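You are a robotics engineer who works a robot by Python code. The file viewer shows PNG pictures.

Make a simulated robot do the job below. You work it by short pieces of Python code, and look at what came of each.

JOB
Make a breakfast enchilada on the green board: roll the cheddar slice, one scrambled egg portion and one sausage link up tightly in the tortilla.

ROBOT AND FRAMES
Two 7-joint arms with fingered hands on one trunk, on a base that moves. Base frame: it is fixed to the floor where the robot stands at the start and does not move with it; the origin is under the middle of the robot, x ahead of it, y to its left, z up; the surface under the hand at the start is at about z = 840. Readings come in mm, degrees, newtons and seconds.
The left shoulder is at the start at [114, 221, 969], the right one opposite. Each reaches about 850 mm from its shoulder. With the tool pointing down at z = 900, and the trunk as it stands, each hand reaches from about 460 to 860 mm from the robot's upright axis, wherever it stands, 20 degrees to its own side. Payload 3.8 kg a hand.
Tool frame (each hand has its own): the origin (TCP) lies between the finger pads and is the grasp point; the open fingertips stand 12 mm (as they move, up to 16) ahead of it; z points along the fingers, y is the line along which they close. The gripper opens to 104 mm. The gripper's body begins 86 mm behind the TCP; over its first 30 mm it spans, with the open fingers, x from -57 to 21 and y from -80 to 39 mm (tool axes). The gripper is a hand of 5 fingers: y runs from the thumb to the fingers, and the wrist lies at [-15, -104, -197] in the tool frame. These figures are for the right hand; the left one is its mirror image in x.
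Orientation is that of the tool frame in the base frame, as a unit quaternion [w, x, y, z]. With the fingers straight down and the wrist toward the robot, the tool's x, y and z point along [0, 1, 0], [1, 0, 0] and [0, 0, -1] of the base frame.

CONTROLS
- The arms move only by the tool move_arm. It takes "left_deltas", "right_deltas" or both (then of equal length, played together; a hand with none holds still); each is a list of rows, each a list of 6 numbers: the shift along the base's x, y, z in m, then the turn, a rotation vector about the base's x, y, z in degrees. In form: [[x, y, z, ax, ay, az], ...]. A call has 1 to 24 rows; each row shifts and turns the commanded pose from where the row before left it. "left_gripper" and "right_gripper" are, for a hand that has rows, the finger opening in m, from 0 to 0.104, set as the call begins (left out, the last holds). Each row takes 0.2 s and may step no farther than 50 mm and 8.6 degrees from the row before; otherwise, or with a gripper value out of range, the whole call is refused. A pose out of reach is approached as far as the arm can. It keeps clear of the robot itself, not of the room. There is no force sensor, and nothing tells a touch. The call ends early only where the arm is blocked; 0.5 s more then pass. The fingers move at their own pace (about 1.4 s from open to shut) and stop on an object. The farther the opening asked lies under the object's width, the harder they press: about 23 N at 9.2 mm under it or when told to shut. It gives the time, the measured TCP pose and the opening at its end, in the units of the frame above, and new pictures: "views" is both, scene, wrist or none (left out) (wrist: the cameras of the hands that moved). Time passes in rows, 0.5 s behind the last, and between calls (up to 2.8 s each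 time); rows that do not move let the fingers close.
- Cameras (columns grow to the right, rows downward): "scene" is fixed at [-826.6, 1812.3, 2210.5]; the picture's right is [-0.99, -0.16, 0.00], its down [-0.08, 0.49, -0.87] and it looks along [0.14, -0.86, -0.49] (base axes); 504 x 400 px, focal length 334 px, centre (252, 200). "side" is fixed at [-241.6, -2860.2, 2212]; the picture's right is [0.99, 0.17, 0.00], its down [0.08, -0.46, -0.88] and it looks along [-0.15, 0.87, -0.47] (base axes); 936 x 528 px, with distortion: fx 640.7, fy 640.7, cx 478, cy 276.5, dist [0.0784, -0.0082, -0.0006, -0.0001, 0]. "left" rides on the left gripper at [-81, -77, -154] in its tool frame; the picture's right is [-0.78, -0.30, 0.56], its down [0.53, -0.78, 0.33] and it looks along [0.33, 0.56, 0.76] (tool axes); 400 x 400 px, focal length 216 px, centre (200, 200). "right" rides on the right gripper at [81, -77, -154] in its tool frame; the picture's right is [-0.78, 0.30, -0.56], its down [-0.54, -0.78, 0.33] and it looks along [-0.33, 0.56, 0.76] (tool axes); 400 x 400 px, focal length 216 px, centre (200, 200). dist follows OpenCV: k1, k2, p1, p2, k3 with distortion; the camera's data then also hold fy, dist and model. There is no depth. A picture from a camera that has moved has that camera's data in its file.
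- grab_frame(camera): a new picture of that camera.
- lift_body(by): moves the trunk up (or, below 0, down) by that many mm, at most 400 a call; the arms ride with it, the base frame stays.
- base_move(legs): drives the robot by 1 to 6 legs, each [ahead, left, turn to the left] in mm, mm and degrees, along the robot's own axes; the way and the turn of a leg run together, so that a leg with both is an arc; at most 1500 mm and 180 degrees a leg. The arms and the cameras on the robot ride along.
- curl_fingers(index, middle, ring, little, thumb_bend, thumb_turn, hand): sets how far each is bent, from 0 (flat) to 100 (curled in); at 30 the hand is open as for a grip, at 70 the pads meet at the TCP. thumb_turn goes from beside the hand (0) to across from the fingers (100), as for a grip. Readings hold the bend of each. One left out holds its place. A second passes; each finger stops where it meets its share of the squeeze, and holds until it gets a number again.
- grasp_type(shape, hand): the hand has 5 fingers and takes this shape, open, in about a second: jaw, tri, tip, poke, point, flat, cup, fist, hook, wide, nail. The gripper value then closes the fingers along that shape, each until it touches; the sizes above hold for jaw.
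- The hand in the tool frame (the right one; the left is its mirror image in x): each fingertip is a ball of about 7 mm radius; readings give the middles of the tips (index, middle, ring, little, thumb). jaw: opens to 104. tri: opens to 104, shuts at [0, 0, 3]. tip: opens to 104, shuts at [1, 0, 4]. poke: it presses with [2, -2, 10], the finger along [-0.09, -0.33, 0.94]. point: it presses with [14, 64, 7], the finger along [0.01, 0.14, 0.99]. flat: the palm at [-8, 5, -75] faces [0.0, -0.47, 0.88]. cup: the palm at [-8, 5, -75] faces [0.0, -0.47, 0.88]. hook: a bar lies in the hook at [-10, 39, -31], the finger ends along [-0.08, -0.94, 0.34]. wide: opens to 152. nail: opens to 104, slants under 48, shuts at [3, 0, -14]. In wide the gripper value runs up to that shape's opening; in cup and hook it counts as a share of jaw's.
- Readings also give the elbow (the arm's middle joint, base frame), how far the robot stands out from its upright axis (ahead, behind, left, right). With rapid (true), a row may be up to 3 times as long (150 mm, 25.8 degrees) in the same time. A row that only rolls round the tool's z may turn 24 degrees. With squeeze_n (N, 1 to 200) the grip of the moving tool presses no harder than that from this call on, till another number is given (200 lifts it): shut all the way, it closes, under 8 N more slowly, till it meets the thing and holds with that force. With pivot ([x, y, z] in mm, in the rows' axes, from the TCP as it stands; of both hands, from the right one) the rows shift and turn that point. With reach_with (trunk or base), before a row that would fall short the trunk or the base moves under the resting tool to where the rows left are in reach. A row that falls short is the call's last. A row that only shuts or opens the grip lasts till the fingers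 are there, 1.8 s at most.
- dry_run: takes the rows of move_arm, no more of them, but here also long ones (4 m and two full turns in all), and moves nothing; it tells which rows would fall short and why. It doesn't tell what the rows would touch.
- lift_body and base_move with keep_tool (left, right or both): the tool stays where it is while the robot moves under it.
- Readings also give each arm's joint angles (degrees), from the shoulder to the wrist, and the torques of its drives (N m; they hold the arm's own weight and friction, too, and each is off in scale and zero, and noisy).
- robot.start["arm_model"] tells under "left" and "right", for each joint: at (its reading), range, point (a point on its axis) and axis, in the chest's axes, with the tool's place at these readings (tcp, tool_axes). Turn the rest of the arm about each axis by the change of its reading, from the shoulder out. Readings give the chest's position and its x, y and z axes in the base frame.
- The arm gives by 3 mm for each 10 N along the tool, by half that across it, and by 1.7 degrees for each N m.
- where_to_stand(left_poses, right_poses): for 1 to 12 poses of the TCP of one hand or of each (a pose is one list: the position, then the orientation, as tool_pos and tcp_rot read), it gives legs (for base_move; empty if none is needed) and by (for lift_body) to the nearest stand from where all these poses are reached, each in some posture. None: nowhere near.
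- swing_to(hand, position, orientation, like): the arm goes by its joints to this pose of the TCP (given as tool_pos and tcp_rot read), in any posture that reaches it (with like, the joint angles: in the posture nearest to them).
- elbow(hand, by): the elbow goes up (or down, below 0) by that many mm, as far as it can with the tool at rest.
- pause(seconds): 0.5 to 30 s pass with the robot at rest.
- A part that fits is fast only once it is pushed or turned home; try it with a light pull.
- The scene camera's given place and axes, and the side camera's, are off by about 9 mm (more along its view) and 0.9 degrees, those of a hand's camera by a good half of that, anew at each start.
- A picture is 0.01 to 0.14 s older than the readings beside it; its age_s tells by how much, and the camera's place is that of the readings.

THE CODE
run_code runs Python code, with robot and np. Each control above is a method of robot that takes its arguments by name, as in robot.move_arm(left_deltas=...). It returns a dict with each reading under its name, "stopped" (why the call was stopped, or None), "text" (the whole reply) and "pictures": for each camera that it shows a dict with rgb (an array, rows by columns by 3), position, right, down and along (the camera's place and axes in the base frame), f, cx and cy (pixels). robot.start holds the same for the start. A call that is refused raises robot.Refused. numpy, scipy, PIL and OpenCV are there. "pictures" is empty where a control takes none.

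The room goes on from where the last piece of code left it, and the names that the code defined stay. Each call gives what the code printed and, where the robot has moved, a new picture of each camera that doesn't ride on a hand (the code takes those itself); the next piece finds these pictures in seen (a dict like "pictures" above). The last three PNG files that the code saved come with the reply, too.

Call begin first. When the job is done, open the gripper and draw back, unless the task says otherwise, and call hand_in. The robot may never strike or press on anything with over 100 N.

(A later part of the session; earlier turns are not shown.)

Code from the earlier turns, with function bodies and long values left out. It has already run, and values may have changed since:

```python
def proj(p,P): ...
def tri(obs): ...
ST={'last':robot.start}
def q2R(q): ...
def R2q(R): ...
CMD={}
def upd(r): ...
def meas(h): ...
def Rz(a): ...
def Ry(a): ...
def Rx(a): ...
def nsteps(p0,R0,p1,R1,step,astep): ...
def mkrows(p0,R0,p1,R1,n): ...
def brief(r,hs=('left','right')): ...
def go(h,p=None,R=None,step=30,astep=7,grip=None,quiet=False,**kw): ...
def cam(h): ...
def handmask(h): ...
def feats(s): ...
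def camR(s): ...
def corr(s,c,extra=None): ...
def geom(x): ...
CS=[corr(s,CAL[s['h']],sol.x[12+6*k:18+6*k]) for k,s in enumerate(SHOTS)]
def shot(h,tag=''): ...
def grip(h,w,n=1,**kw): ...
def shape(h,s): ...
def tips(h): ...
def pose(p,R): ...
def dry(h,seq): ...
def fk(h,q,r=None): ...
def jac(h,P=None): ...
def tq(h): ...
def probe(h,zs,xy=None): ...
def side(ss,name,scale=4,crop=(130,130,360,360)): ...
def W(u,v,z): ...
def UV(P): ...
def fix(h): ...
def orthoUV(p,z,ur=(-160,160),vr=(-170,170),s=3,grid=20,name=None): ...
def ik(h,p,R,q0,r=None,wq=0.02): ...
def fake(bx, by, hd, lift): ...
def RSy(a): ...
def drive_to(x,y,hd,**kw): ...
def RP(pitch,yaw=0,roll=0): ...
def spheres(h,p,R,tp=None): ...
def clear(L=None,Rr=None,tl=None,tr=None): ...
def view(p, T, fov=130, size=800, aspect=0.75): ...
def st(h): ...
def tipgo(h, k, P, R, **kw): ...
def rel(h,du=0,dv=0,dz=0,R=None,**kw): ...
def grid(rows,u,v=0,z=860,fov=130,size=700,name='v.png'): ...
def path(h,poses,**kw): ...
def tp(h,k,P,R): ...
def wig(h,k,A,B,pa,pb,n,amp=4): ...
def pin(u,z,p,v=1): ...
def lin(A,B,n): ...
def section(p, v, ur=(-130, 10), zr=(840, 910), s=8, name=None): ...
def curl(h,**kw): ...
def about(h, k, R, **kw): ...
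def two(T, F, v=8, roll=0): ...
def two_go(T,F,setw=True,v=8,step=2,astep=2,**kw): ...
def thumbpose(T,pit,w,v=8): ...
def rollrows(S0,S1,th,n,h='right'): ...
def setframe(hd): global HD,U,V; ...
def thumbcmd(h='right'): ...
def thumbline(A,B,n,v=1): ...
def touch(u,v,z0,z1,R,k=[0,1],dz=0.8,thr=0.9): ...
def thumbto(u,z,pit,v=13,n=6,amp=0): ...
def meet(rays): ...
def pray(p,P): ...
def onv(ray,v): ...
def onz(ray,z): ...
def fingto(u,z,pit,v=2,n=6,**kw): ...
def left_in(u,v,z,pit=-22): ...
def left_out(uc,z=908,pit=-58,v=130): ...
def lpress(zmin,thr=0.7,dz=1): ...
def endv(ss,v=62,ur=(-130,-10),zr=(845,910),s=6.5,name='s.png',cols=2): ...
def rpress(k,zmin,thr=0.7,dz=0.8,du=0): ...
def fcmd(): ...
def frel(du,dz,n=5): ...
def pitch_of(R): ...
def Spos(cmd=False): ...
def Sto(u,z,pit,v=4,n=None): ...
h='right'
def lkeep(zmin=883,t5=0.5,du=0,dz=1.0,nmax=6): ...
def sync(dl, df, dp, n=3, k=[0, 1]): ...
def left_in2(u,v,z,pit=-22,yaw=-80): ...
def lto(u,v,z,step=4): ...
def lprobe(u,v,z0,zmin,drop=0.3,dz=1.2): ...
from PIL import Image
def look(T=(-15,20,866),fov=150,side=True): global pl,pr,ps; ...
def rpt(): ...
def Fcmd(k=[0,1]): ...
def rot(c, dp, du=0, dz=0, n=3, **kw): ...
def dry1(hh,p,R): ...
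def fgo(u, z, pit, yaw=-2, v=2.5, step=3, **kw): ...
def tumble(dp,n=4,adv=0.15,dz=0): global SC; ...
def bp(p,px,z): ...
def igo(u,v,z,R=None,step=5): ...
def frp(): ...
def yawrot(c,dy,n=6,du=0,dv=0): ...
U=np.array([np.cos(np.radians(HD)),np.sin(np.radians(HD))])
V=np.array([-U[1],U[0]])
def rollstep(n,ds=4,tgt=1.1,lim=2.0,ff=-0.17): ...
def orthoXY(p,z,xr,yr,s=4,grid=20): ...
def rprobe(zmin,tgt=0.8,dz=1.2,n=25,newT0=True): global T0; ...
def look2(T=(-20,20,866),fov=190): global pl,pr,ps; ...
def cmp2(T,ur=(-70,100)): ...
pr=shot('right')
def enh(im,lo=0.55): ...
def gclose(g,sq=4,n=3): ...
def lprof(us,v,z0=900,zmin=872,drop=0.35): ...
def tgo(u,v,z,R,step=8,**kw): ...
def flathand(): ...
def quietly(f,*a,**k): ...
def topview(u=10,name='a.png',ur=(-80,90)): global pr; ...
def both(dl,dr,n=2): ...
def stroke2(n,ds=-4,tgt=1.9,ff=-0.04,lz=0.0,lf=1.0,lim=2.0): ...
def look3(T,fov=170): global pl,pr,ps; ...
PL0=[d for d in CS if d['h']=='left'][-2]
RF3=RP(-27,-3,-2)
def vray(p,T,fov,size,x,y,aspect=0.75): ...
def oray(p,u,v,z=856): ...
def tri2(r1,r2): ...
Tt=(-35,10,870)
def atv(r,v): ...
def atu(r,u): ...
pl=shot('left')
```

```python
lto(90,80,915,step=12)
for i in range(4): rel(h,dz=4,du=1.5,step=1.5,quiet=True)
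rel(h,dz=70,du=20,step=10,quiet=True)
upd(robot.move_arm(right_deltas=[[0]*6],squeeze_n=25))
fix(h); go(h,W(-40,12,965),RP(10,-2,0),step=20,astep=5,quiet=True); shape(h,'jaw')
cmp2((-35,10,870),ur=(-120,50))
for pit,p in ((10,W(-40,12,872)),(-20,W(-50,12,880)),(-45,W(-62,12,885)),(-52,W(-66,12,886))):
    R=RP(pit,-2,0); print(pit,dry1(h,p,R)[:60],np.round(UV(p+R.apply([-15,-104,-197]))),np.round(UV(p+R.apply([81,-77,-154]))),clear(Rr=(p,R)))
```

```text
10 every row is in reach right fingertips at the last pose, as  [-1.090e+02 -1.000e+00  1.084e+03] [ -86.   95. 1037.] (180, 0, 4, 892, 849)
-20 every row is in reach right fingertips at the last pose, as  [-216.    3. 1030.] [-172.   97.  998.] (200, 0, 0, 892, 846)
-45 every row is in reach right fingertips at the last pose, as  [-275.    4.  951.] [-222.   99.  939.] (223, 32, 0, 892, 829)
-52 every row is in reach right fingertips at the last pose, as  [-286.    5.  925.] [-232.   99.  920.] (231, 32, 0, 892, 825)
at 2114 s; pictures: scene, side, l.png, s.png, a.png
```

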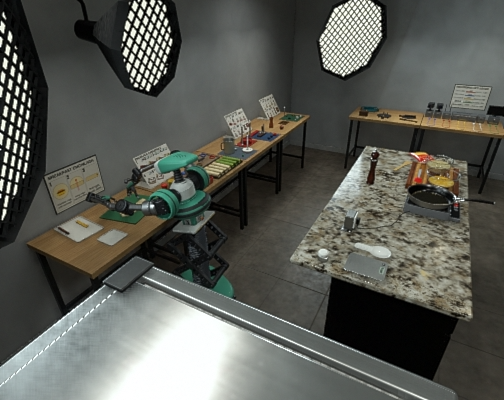

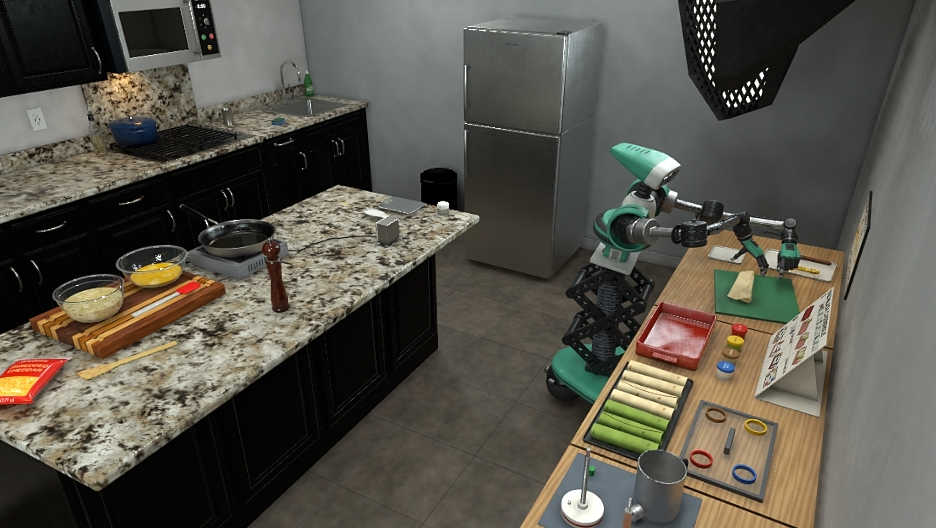

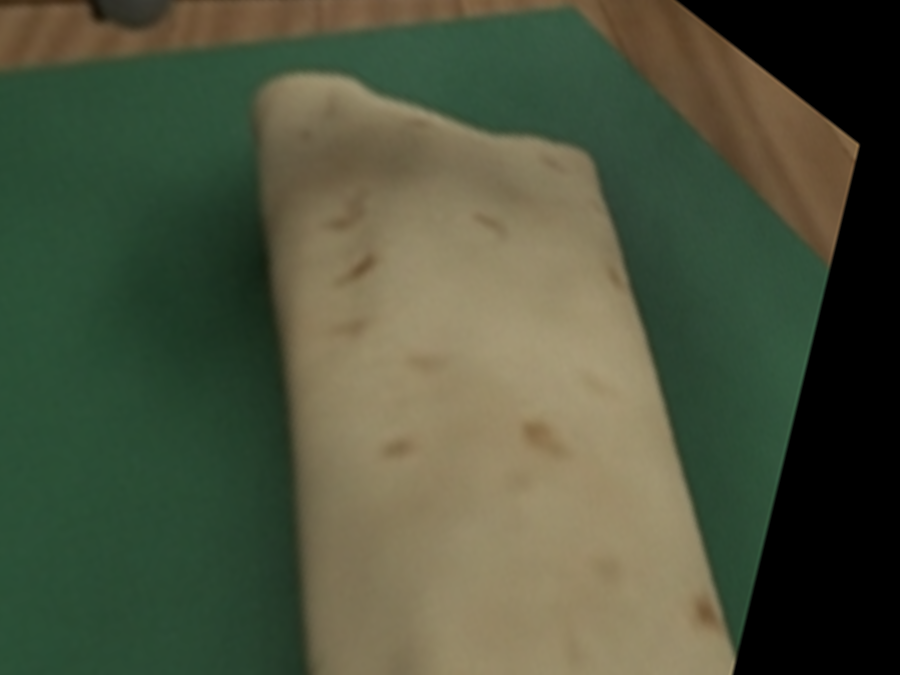

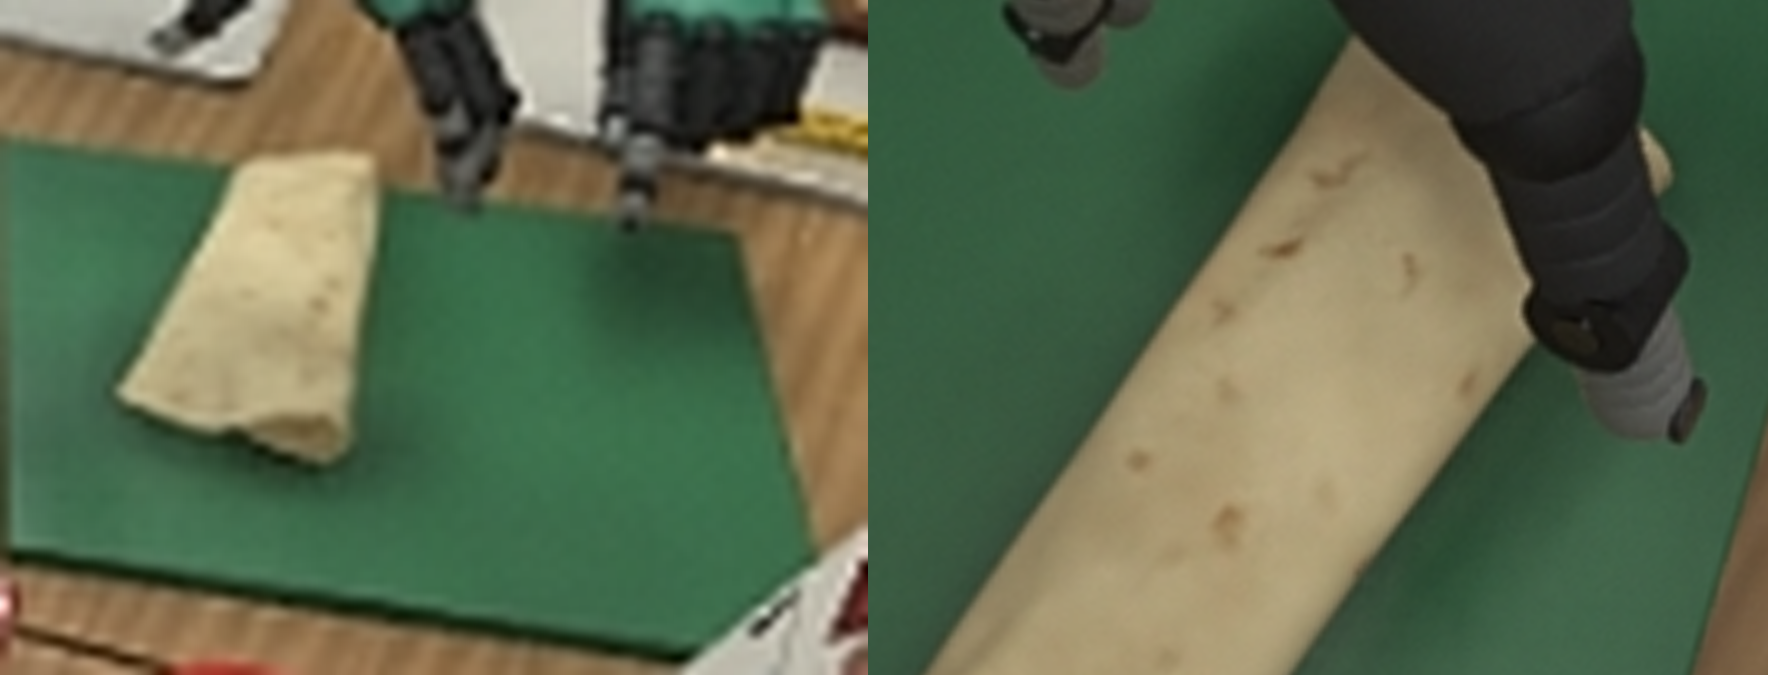

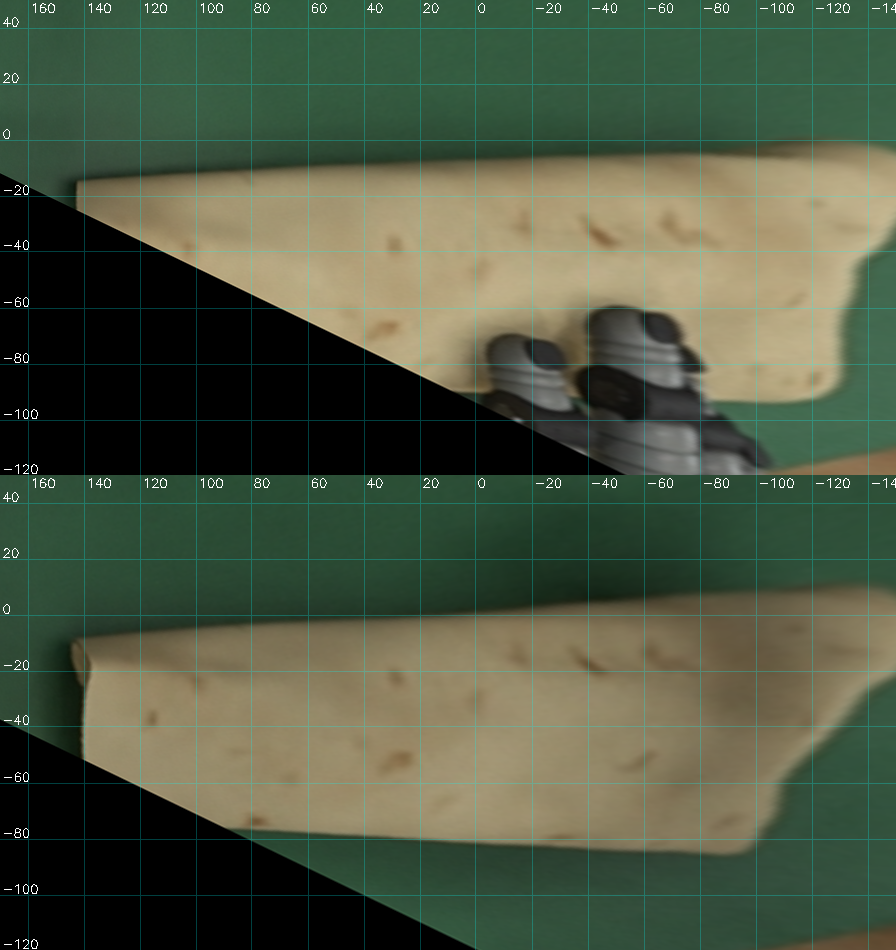

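```python
RG=RP(10,0,0)
tgo(-38,14,915,RG,step=15,grip=94); print(np.round(UV(tips(h)),1))
tgo(-38,14,880,RG,step=6); tgo(-38,14,874,RG,step=3); print(np.round(UV(tips(h)),1), ST['last']['right_grip_width'],ST['last']['right_joint torques'])
for g in (84,74,64,54,45): gclose(g,sq=5)
look2(T=(-38,10,868))
```

```text
[[ 16.   19.9 900.8]
 [ 15.9   2.2 900. ]
 [ 16.8 -14.1 904.1]
 [ 16.8 -29.2 921.6]
 [-90.8  13.  920.5]]
[[ 14.1  21.7 860. ]
 [ 14.1   4.  859.2]
 [ 15.  -12.3 863.3]
 [ 17.9 -28.  880.5]
 [-92.7  14.8 879.7]] 94.9 [14.92, -0.38, 8.03, -1.05, -0.64, 0.07, -0.02]
84 83.0 [[9.3, 20.9, 860.7], [9.0, 4.4, 861.2], [11.1, -11.3, 864.8], [-87.9, 15.8, 879.2]] [37.0, 38.0, 37.0, 39.0, 39.0, 98.0]
74 72.9 [[4.8, 21.6, 861.7], [4.3, 3.9, 861.8], [6.2, -11.7, 866.2], [-83.6, 14.5, 879.0]] [42.0, 42.0, 41.0, 44.0, 43.0, 99.0]
64 59.8 [[-2.7, 19.5, 862.2], [-0.8, 4.1, 862.5], [-2.8, -12.4, 867.5], [-74.8, 15.9, 877.1]] [46.0, 47.0, 48.0, 51.0, 48.0, 99.0]
54 55.9 [[-4.8, 21.3, 863.5], [-2.7, 3.4, 863.8], [-3.5, -12.9, 867.2], [-74.5, 15.9, 876.2]] [48.0, 48.0, 49.0, 52.0, 49.0, 99.0]
45 55.4 [[-4.8, 21.3, 863.4], [-4.4, 3.4, 863.3], [-4.7, -13.1, 866.4], [-74.5, 15.9, 876.1]] [48.0, 48.0, 50.0, 52.0, 49.0, 99.0]
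at 2125 s; pictures: scene, side, l.png, s.png
```

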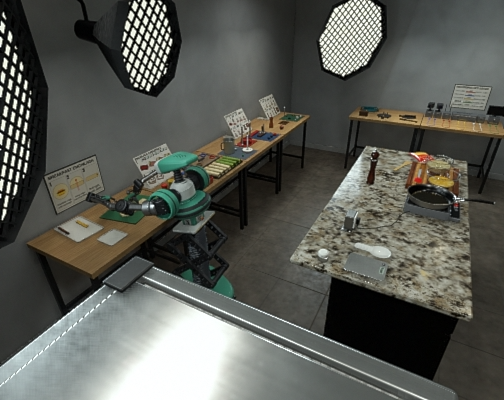

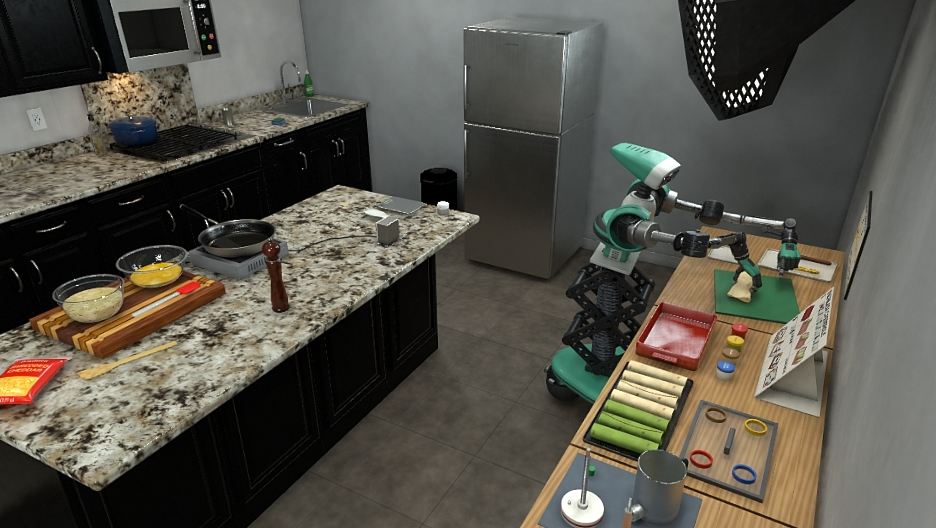

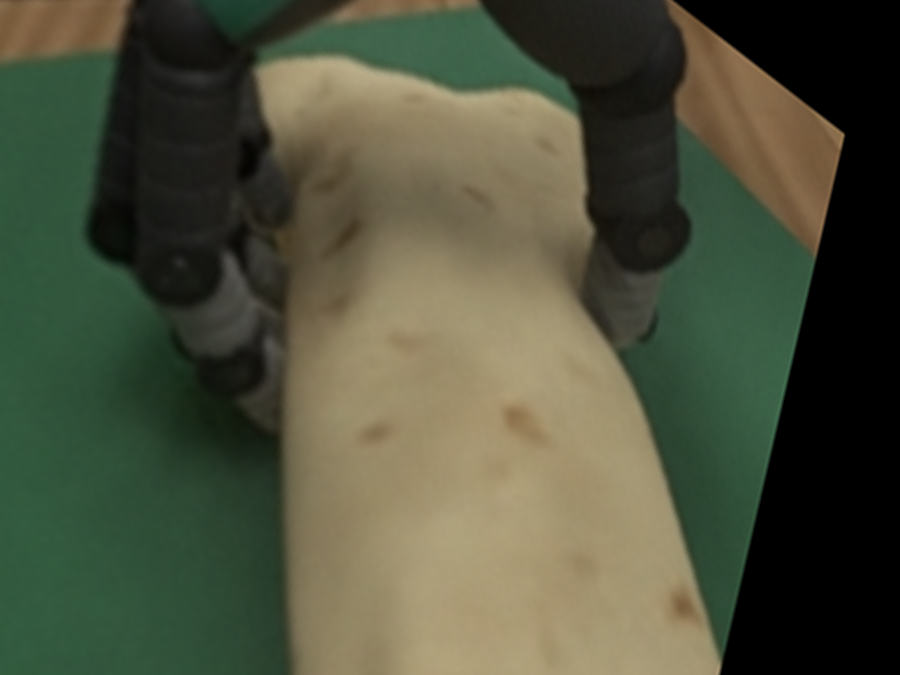

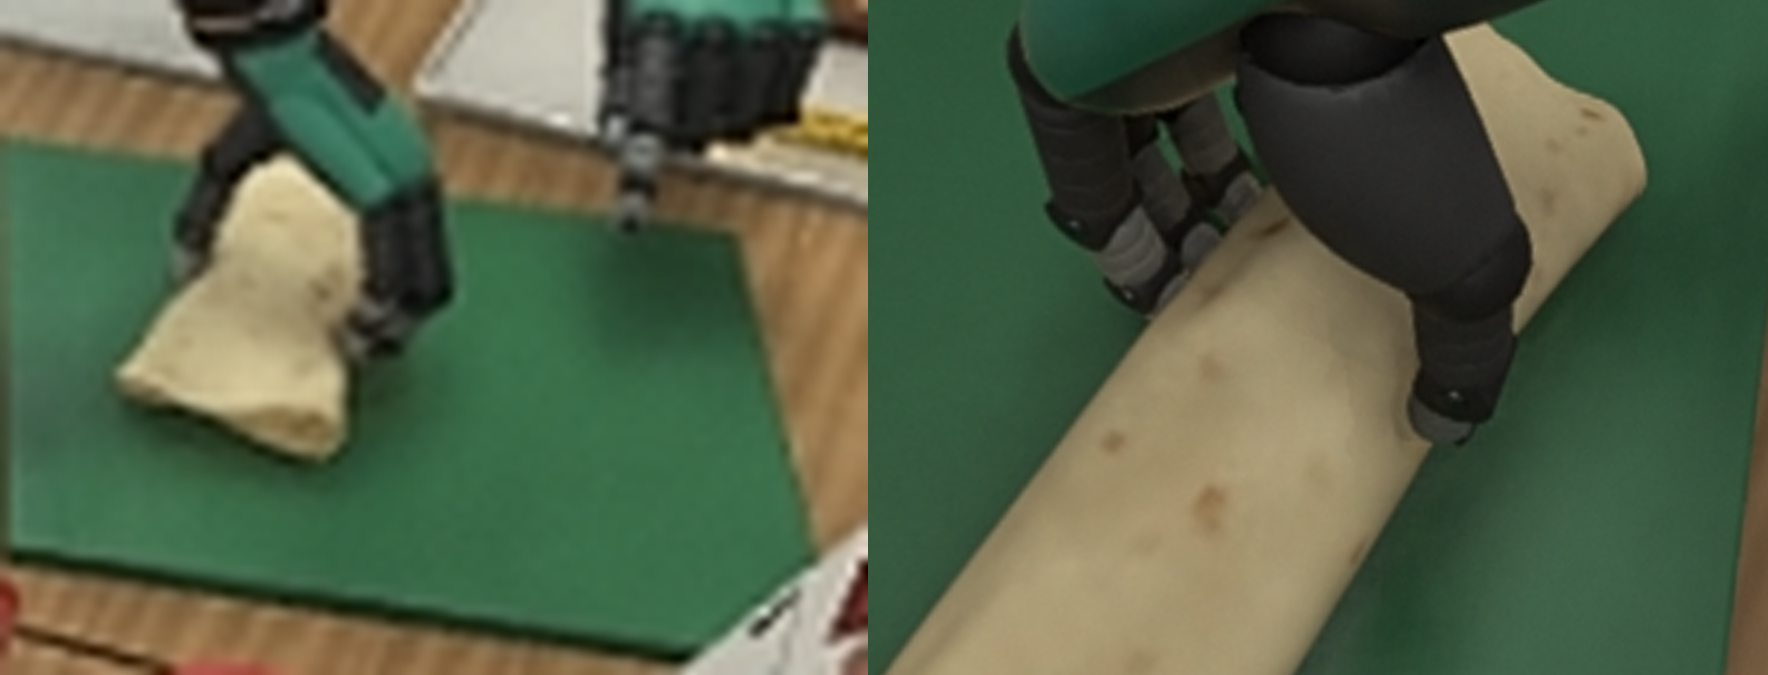

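```python
upd(robot.pause(seconds=0.5)); rpt()
look2(T=(-35,15,866),fov=200)
```

```text
R [[-4.8, 21.3, 863.5], [-4.4, 3.4, 863.4], [-74.5, 15.9, 876.2]] 10.1 14.95 [-0.56, -0.42, 0.05, 0.01] 48.0 48.0 48.0 | L [ 90.5  80.5 915.7] 0.99
at 2126 s; pictures: scene, side, l.png, s.png
```

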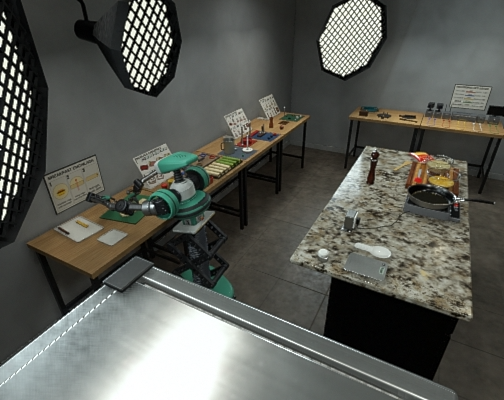

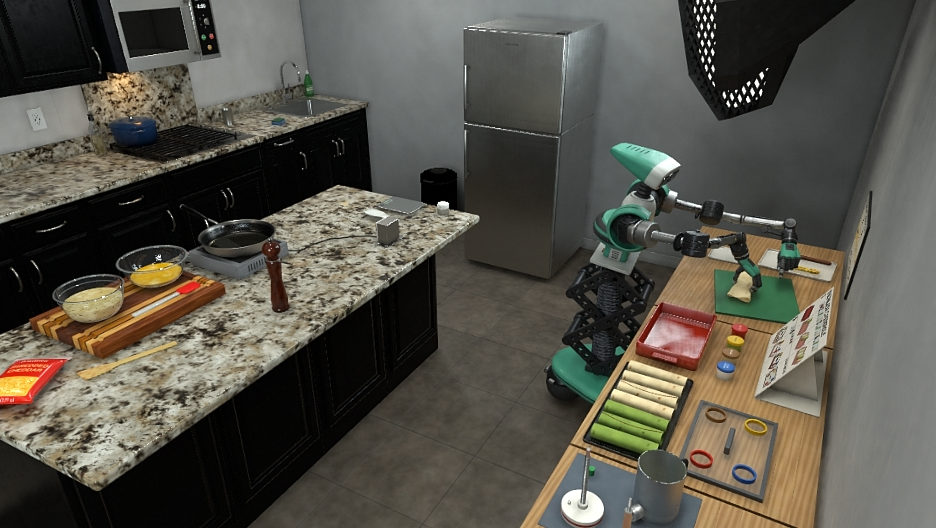

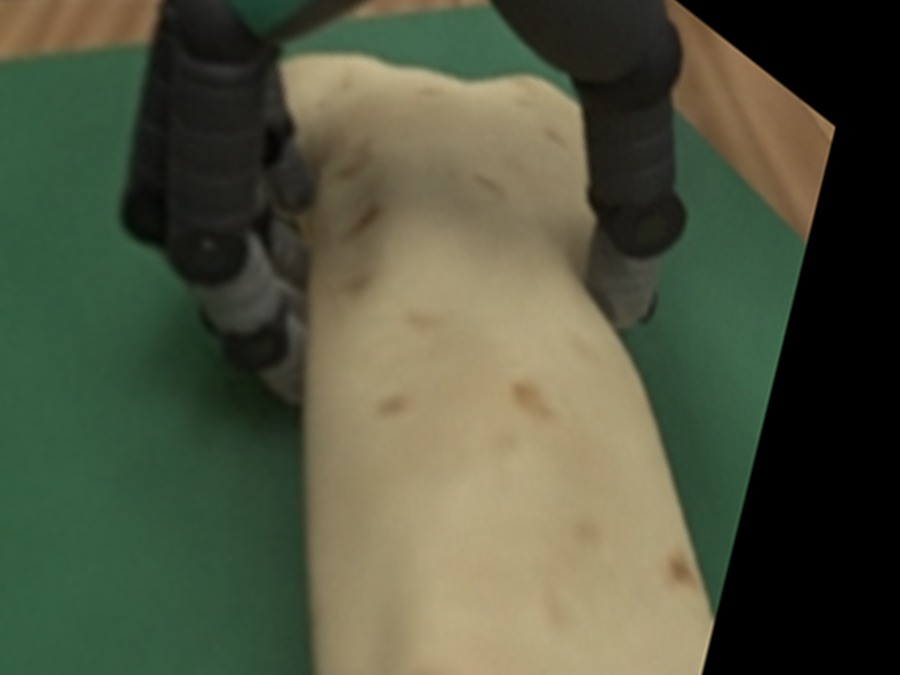

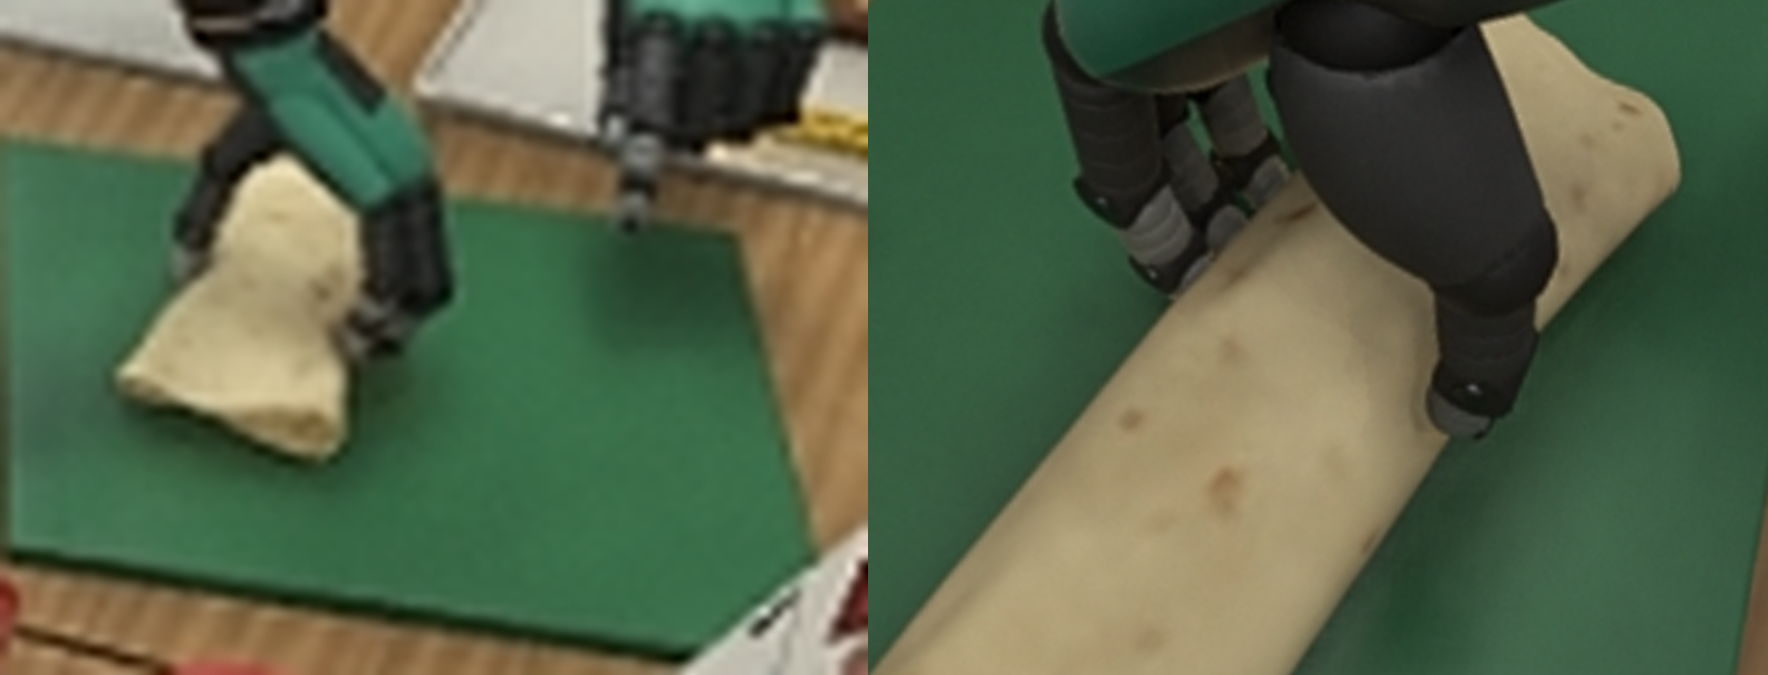

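```python
rot((-55,866),-12,du=-3,dz=0.3,n=4)
rot((-58,866),-12,du=-3,dz=0.3,n=4)
look2(T=(-35,15,870),fov=200)
```

```text
R [[-6.9, 20.9, 875.0], [-6.5, 3.0, 875.0], [-77.8, 15.4, 872.5]] -2.2 14.6 [-0.74, -0.91, -0.25, 0.06] 48.0 49.0 48.0 | L [ 90.4  80.5 915.7] 0.96
R [[-13.4, 19.8, 886.7], [-13.1, 1.9, 886.7], [-82.2, 14.6, 869.5]] -14.2 14.27 [-0.62, -1.07, -0.48, 0.07] 48.0 49.0 48.0 | L [ 90.4  80.7 915.8] 0.96
at 2129 s; pictures: scene, side, l.png, s.png
```

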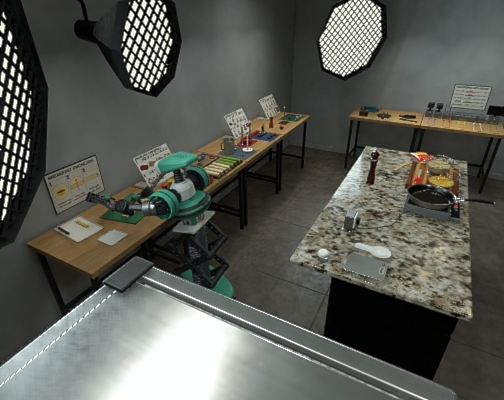

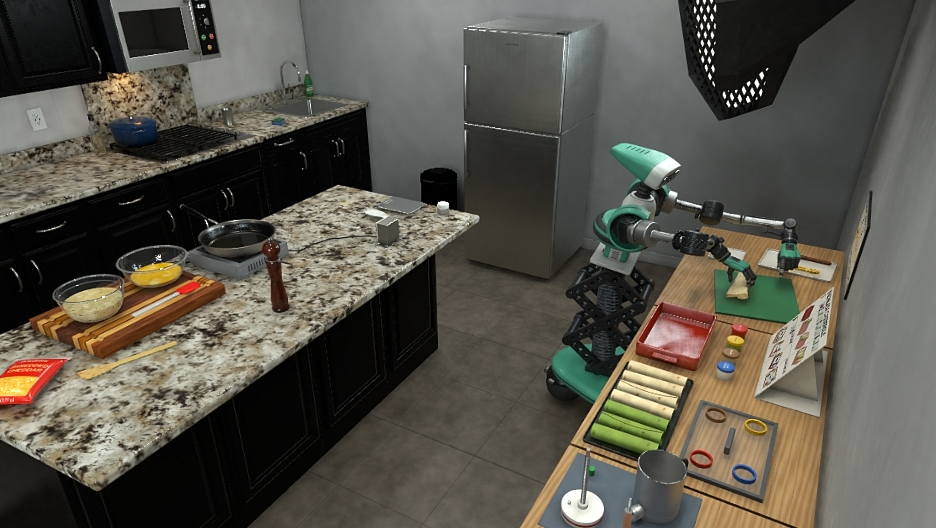

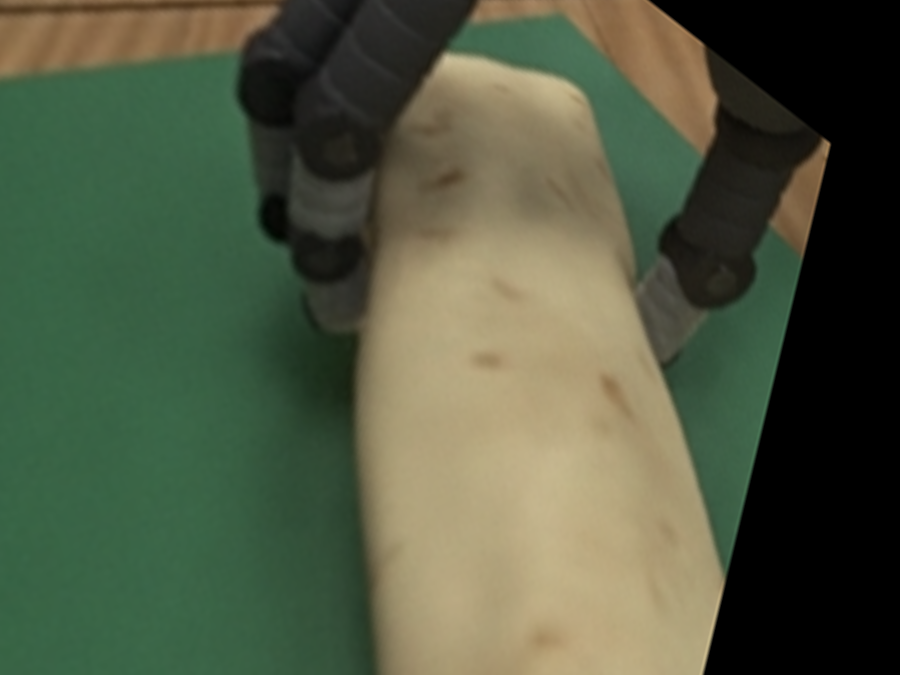

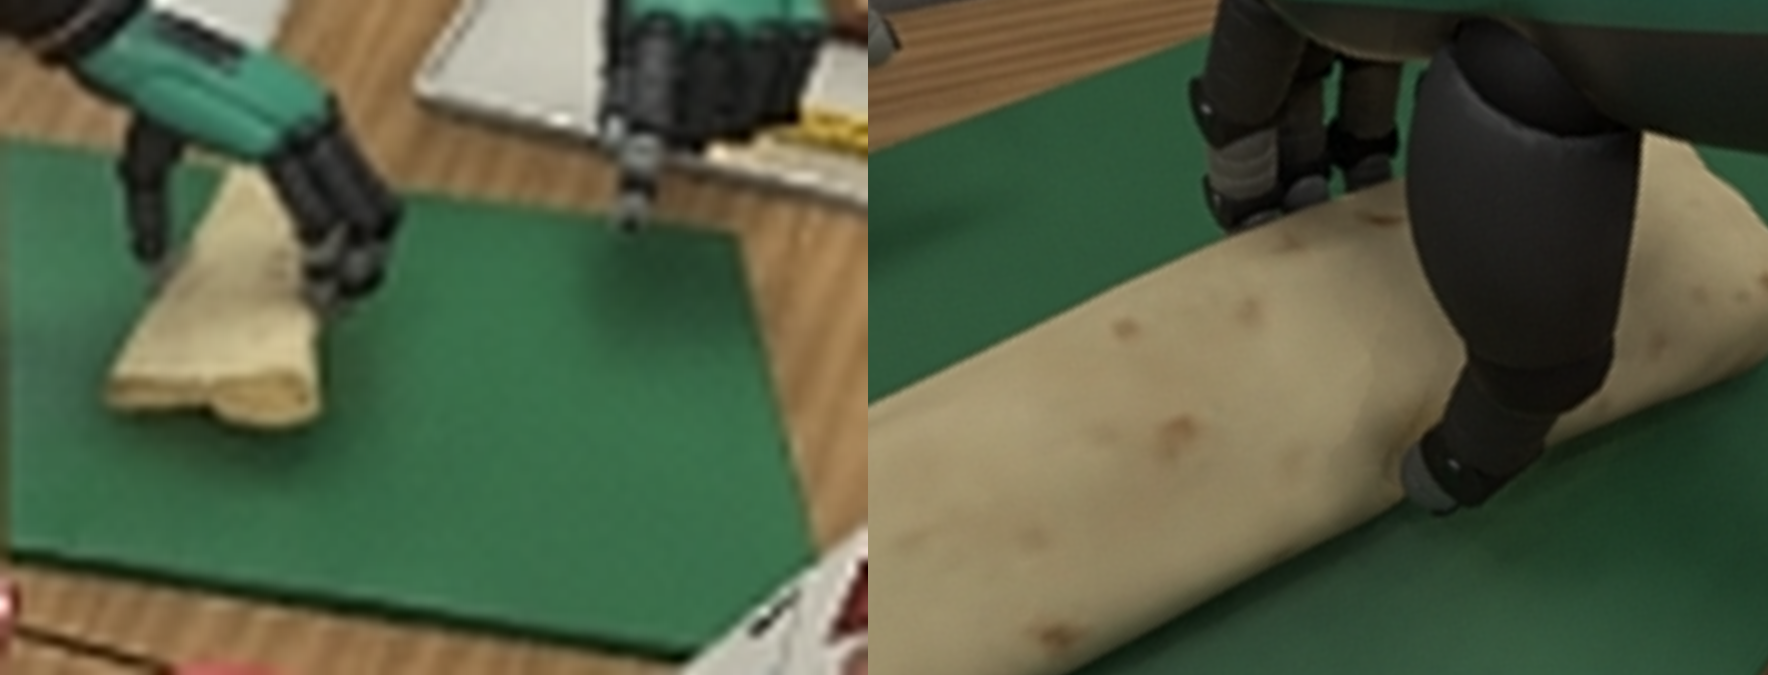

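```python
rot((-61,866),-12,du=-3,dz=-0.3,n=4)
rot((-64,866),-12,du=-3,dz=-0.3,n=4)
look2(T=(-35,15,870),fov=200)
```

```text
R [[-24.9, 19.5, 893.6], [-24.4, 3.8, 893.5], [-80.5, 15.4, 868.1]] -26.1 13.09 [-0.4, -1.2, -0.71, 0.03] 51.0 52.0 52.0 | L [ 90.5  80.5 915.7] 0.97
R [[-35.1, 19.5, 901.4], [-35.6, 3.3, 901.5], [-84.3, 15.6, 865.0]] -38.1 13.61 [0.16, -1.06, -0.88, -0.02] 52.0 52.0 53.0 | L [ 90.6  80.4 915.6] 0.96
at 2132 s; pictures: scene, side, l.png, s.png
```

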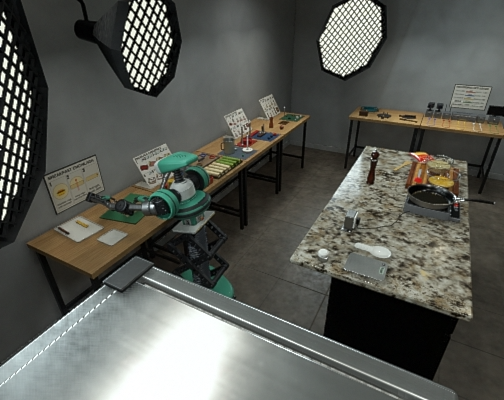

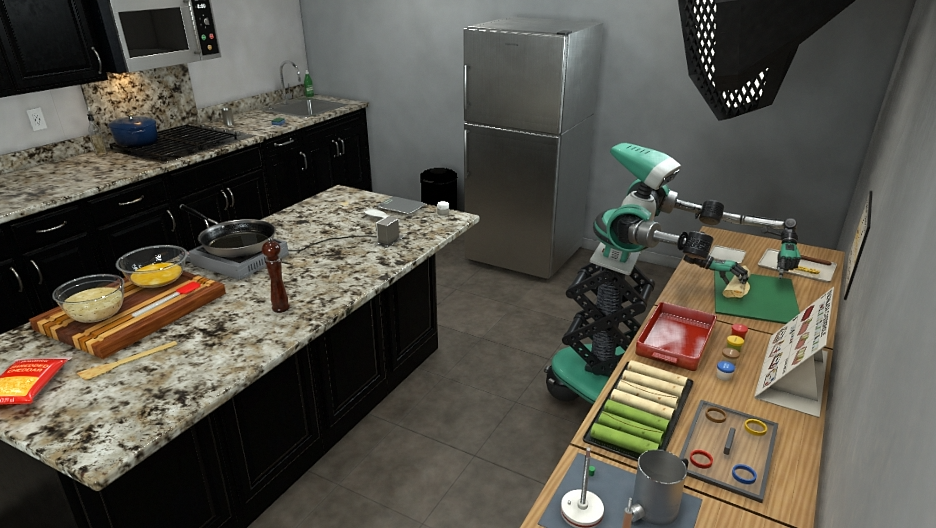

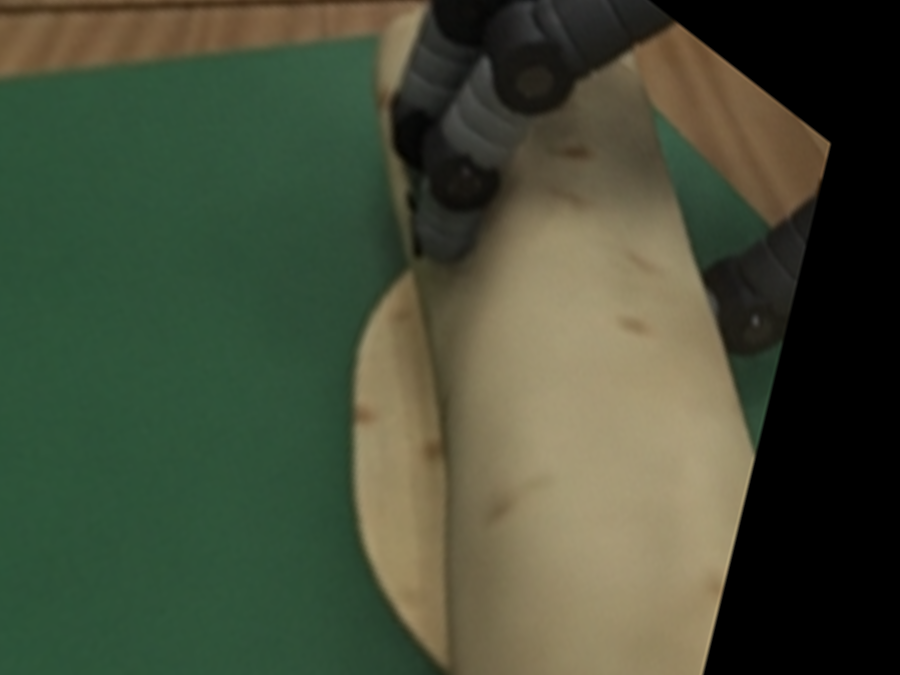

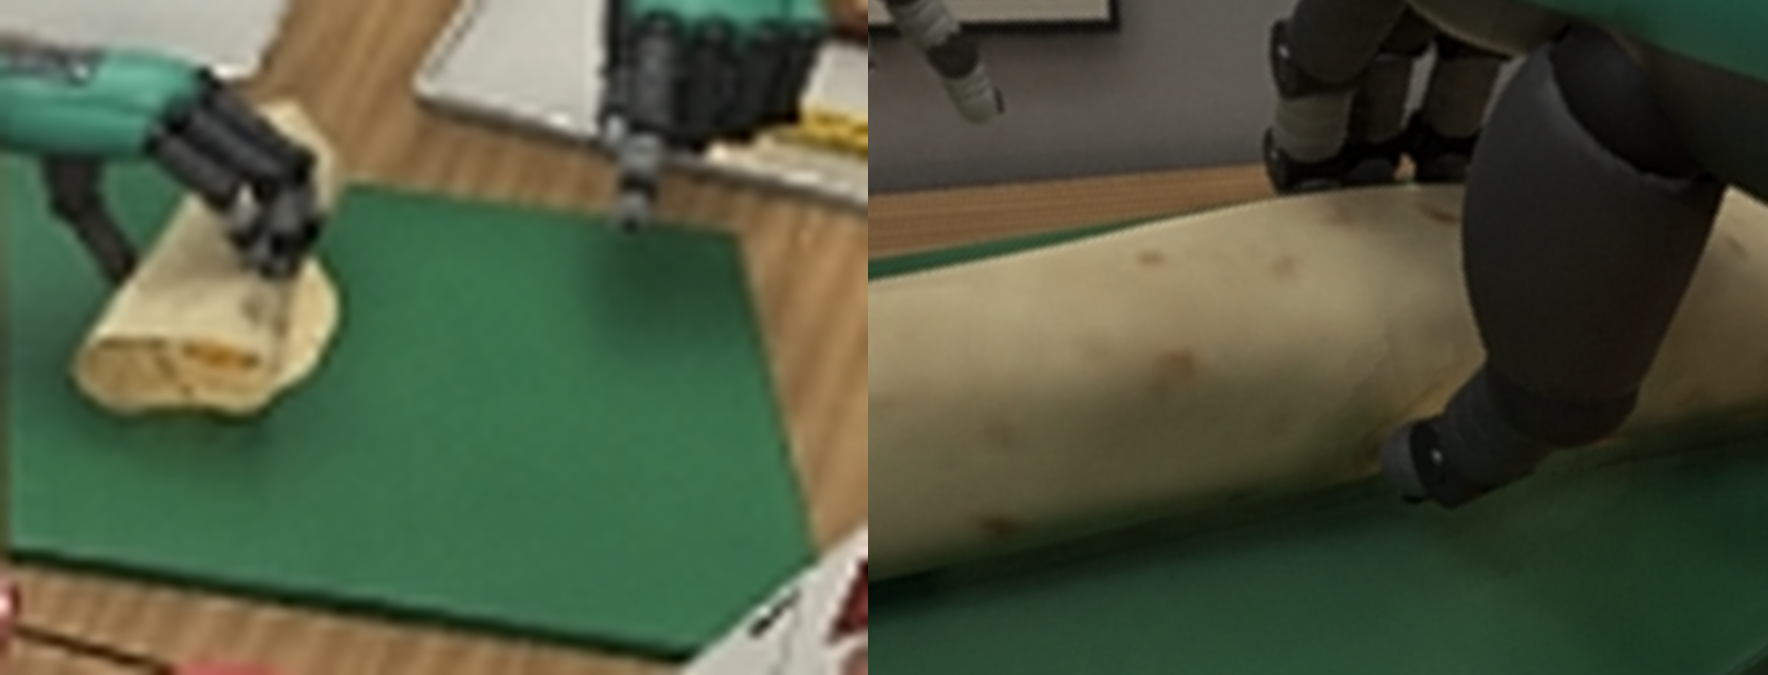

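```python
orthoUV(pl,853,ur=(-80,60),vr=(-120,160),s=4,name='a.png')
print(UV(pl['position']), np.round(UV(tips(h)),1), ST['last']['right_grip_width'])
Image.fromarray(pl['rgb']).resize((1000,1000),Image.LANCZOS).save('l.png')
print(clear())
```

```text
[ -12.61319359  233.19293362 1031.27701013] [[-35.1  19.5 901.4]
 [-35.6   3.3 901.5]
 [-39.3 -13.9 902.4]
 [-47.2 -29.4 912.5]
 [-84.3  15.6 865. ]] 46.5
(238, 32, 0, 892, 855)
at 2132 s; pictures: a.png, l.png
```

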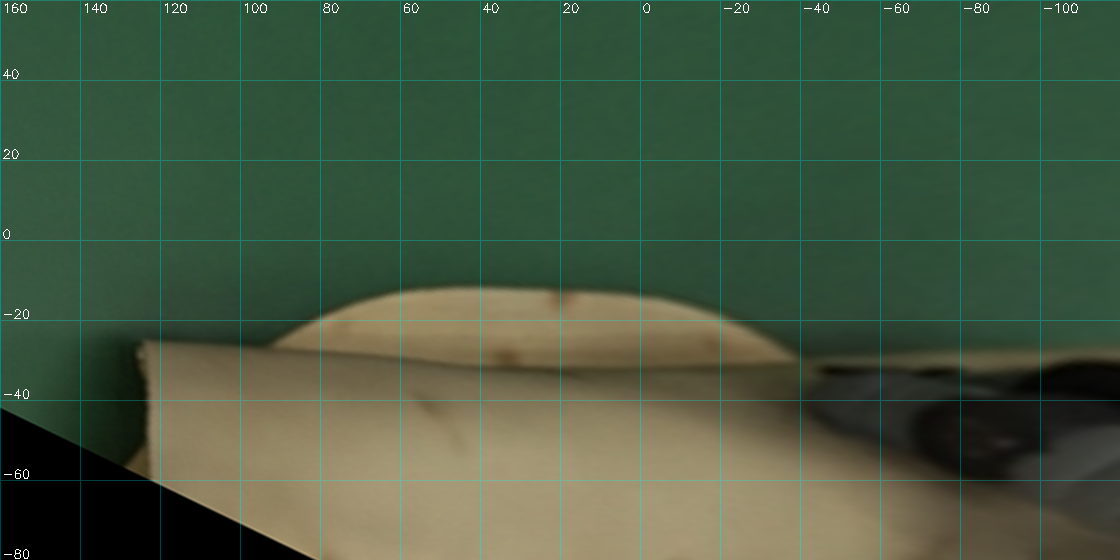

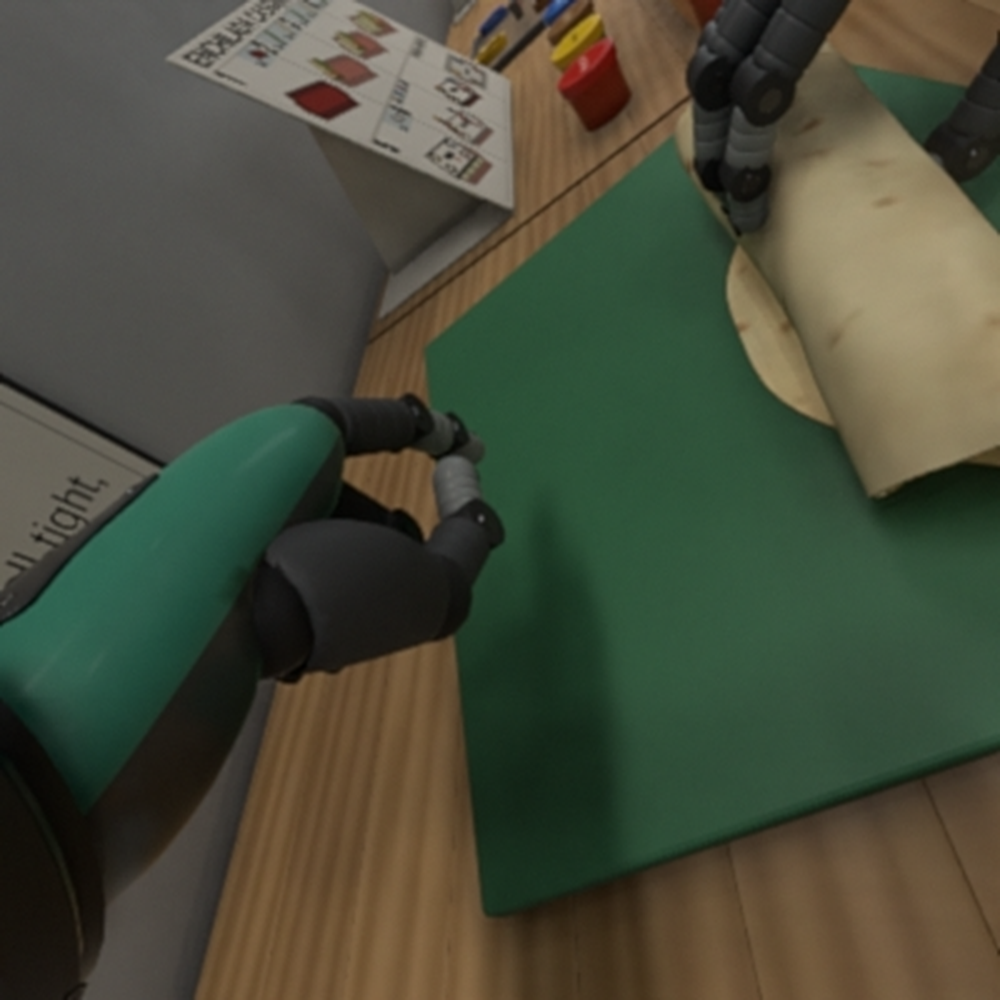

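```python
a,ra=spheres('left',*CMD['left'],None); b,rb=spheres('right',*CMD['right'],None)
print(np.round(np.c_[UV(a),ra]).tolist()); print(np.round(np.c_[UV(b),rb]).tolist())
print(np.round(UV(tips('left')),1), UV(CMD['left'][0]), UV(meas('left')[0]), CMD['left'][1].as_matrix().round(2))
```

```text
[[217.0, 79.0, 902.0, 10.0], [217.0, 82.0, 915.0, 10.0], [217.0, 86.0, 928.0, 10.0], [216.0, 90.0, 941.0, 10.0], [216.0, 90.0, 941.0, 12.0], [214.0, 106.0, 951.0, 12.0], [211.0, 121.0, 962.0, 12.0], [208.0, 137.0, 972.0, 12.0], [223.0, 163.0, 942.0, 10.0], [225.0, 154.0, 948.0, 10.0], [227.0, 144.0, 954.0, 10.0], [229.0, 135.0, 961.0, 10.0], [229.0, 135.0, 961.0, 12.0], [229.0, 137.0, 965.0, 12.0], [228.0, 139.0, 969.0, 12.0], [228.0, 141.0, 972.0, 12.0], [237.0, 170.0, 946.0, 10.0], [239.0, 160.0, 952.0, 10.0], [242.0, 150.0, 958.0, 10.0], [245.0, 140.0, 963.0, 10.0], [245.0, 140.0, 963.0, 12.0], [245.0, 142.0, 966.0, 12.0], [245.0, 143.0, 969.0, 12.0], [246.0, 145.0, 972.0, 12.0], [249.0, 174.0, 951.0, 10.0], [253.0, 164.0, 956.0, 10.0], [256.0, 154.0, 961.0, 10.0], [259.0, 144.0, 966.0, 10.0], [259.0, 144.0, 966.0, 12.0], [260.0, 145.0, 968.0, 12.0], [261.0, 147.0, 970.0, 12.0], [262.0, 148.0, 972.0, 12.0], [205.0, 114.0, 921.0, 11.0], [204.0, 140.0, 924.0, 11.0], [204.0, 167.0, 928.0, 11.0], [204.0, 193.0, 932.0, 11.0], [204.0, 191.0, 932.0, 22.0], [205.0, 192.0, 944.0, 22.0], [206.0, 194.0, 956.0, 22.0], [206.0, 195.0, 967.0, 22.0], [215.0, 152.0, 979.0, 26.0], [210.0, 175.0, 985.0, 26.0], [206.0, 198.0, 991.0, 26.0], [201.0, 222.0, 997.0, 26.0], [249.0, 159.0, 979.0, 26.0], [244.0, 182.0, 985.0, 26.0], [239.0, 206.0, 991.0, 26.0], [234.0, 229.0, 997.0, 26.0], [212.0, 241.0, 1003.0, 46.0], [209.0, 257.0, 1021.0, 46.0], [205.0, 272.0, 1038.0, 46.0], [202.0, 287.0, 1056.0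, 46.0], [206.0, 268.0, 1033.0, 15.0], [175.0, 258.0, 1032.0, 15.0], [145.0, 249.0, 1030.0, 15.0], [114.0, 239.0, 1029.0, 15.0], [109.0, 241.0, 1029.0, 27.0]]
[[-36.0, 21.0, 903.0, 10.0], [-41.0, 21.0, 917.0, 10.0], [-46.0, 22.0, 931.0, 10.0], [-52.0, 23.0, 945.0, 10.0], [-52.0, 23.0, 945.0, 12.0], [-66.0, 24.0, 952.0, 12.0], [-81.0, 25.0, 958.0, 12.0], [-96.0, 26.0, 965.0, 12.0], [-37.0, 4.0, 903.0, 10.0], [-42.0, 5.0, 917.0, 10.0], [-47.0, 5.0, 931.0, 10.0], [-52.0, 5.0, 945.0, 10.0], [-52.0, 5.0, 945.0, 12.0], [-67.0, 5.0, 952.0, 12.0], [-81.0, 5.0, 958.0, 12.0], [-96.0, 6.0, 965.0, 12.0], [-40.0, -13.0, 904.0, 10.0], [-45.0, -13.0, 918.0, 10.0], [-49.0, -13.0, 932.0, 10.0], [-54.0, -13.0, 945.0, 10.0], [-54.0, -13.0, 945.0, 12.0], [-68.0, -13.0, 952.0, 12.0], [-82.0, -12.0, 959.0, 12.0], [-96.0, -12.0, 965.0, 12.0], [-48.0, -28.0, 914.0, 10.0], [-51.0, -28.0, 926.0, 10.0], [-55.0, -29.0, 938.0, 10.0], [-58.0, -29.0, 951.0, 10.0], [-58.0, -29.0, 951.0, 12.0], [-70.0, -29.0, 955.0, 12.0], [-83.0, -29.0, 960.0, 12.0], [-96.0, -29.0, 965.0, 12.0], [-85.0, 17.0, 866.0, 11.0], [-100.0, 17.0, 879.0, 11.0], [-115.0, 18.0, 892.0, 11.0], [-129.0, 19.0, 904.0, 11.0], [-128.0, 19.0, 906.0, 22.0], [-134.0, 18.0, 916.0, 22.0], [-140.0, 17.0, 926.0, 22.0], [-145.0, 16.0, 936.0, 22.0], [-111.0, 16.0, 966.0, 26.0], [-135.0, 16.0, 961.0, 26.0], [-159.0, 16.0, 956.0, 26.0], [-183.0, 16.0, 952.0, 26.0], [-111.0, -18.0, 966.0, 26.0], [-135.0, -18.0, 961.0, 26.0], [-159.0, -18.0, 956.0, 26.0], [-183.0, -18.0, 952.0, 26.0], [-201.0, 1.0, 950.0, 46.0], [-222.0, 1.0, 960.0, 46.0], [-244.0, 1.0, 969.0, 46.0], [-266.0, 1.0, 978.0, 46.0], [-238.0, 1.0, 965.0, 15.0], [-235.0, 33.0, 966.0, 15.0], [-231.0, 65.0, 966.0, 15.0], [-228.0, 97.0, 966.0, 15.0], [-231.0, 102.0, 965.0, 27.0]]
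[[ 90.6  80.4 915.6]
 [ 97.3 165.  955.3]
 [110.6 172.2 960.3]
 [123.1 175.5 964.5]
 [ 78.6 115.7 934.7]] [217.61718983 141.62069924 887.48376742] [ 91.4380818  143.47824642 901.3       ] [[ 0.99 -0.1  -0.02]
 [-0.1  -0.97 -0.22]
 [ 0.    0.22 -0.97]]
at 2132 s; pictures: none, as the robot has not moved
```

```python
fix('left'); print(UV(CMD['left'][0]), clear())
# test the clearance for the pin place
P=UV(tips('left'))[0]
for tgt in [(-10,45,880),(-18,38,861),(-18,32,861)]:
    d=np.array(tgt)-P; L=(CMD['left'][0]+np.r_[d[0]*U+d[1]*V,d[2]],CMD['left'][1]); print(tgt,clear(L=L))
```

```text
[ 91.4380818  143.47824642 901.3       ] (121, 0, 0, 906, 855)
(-10, 45, 880) (20, 1, 0, 870, 855)
(-18, 38, 861) (12, 4, 0, 851, 855)
(-18, 32, 861) (7, 4, 0, 851, 855)
at 2132 s; pictures: none, as the robot has not moved
```

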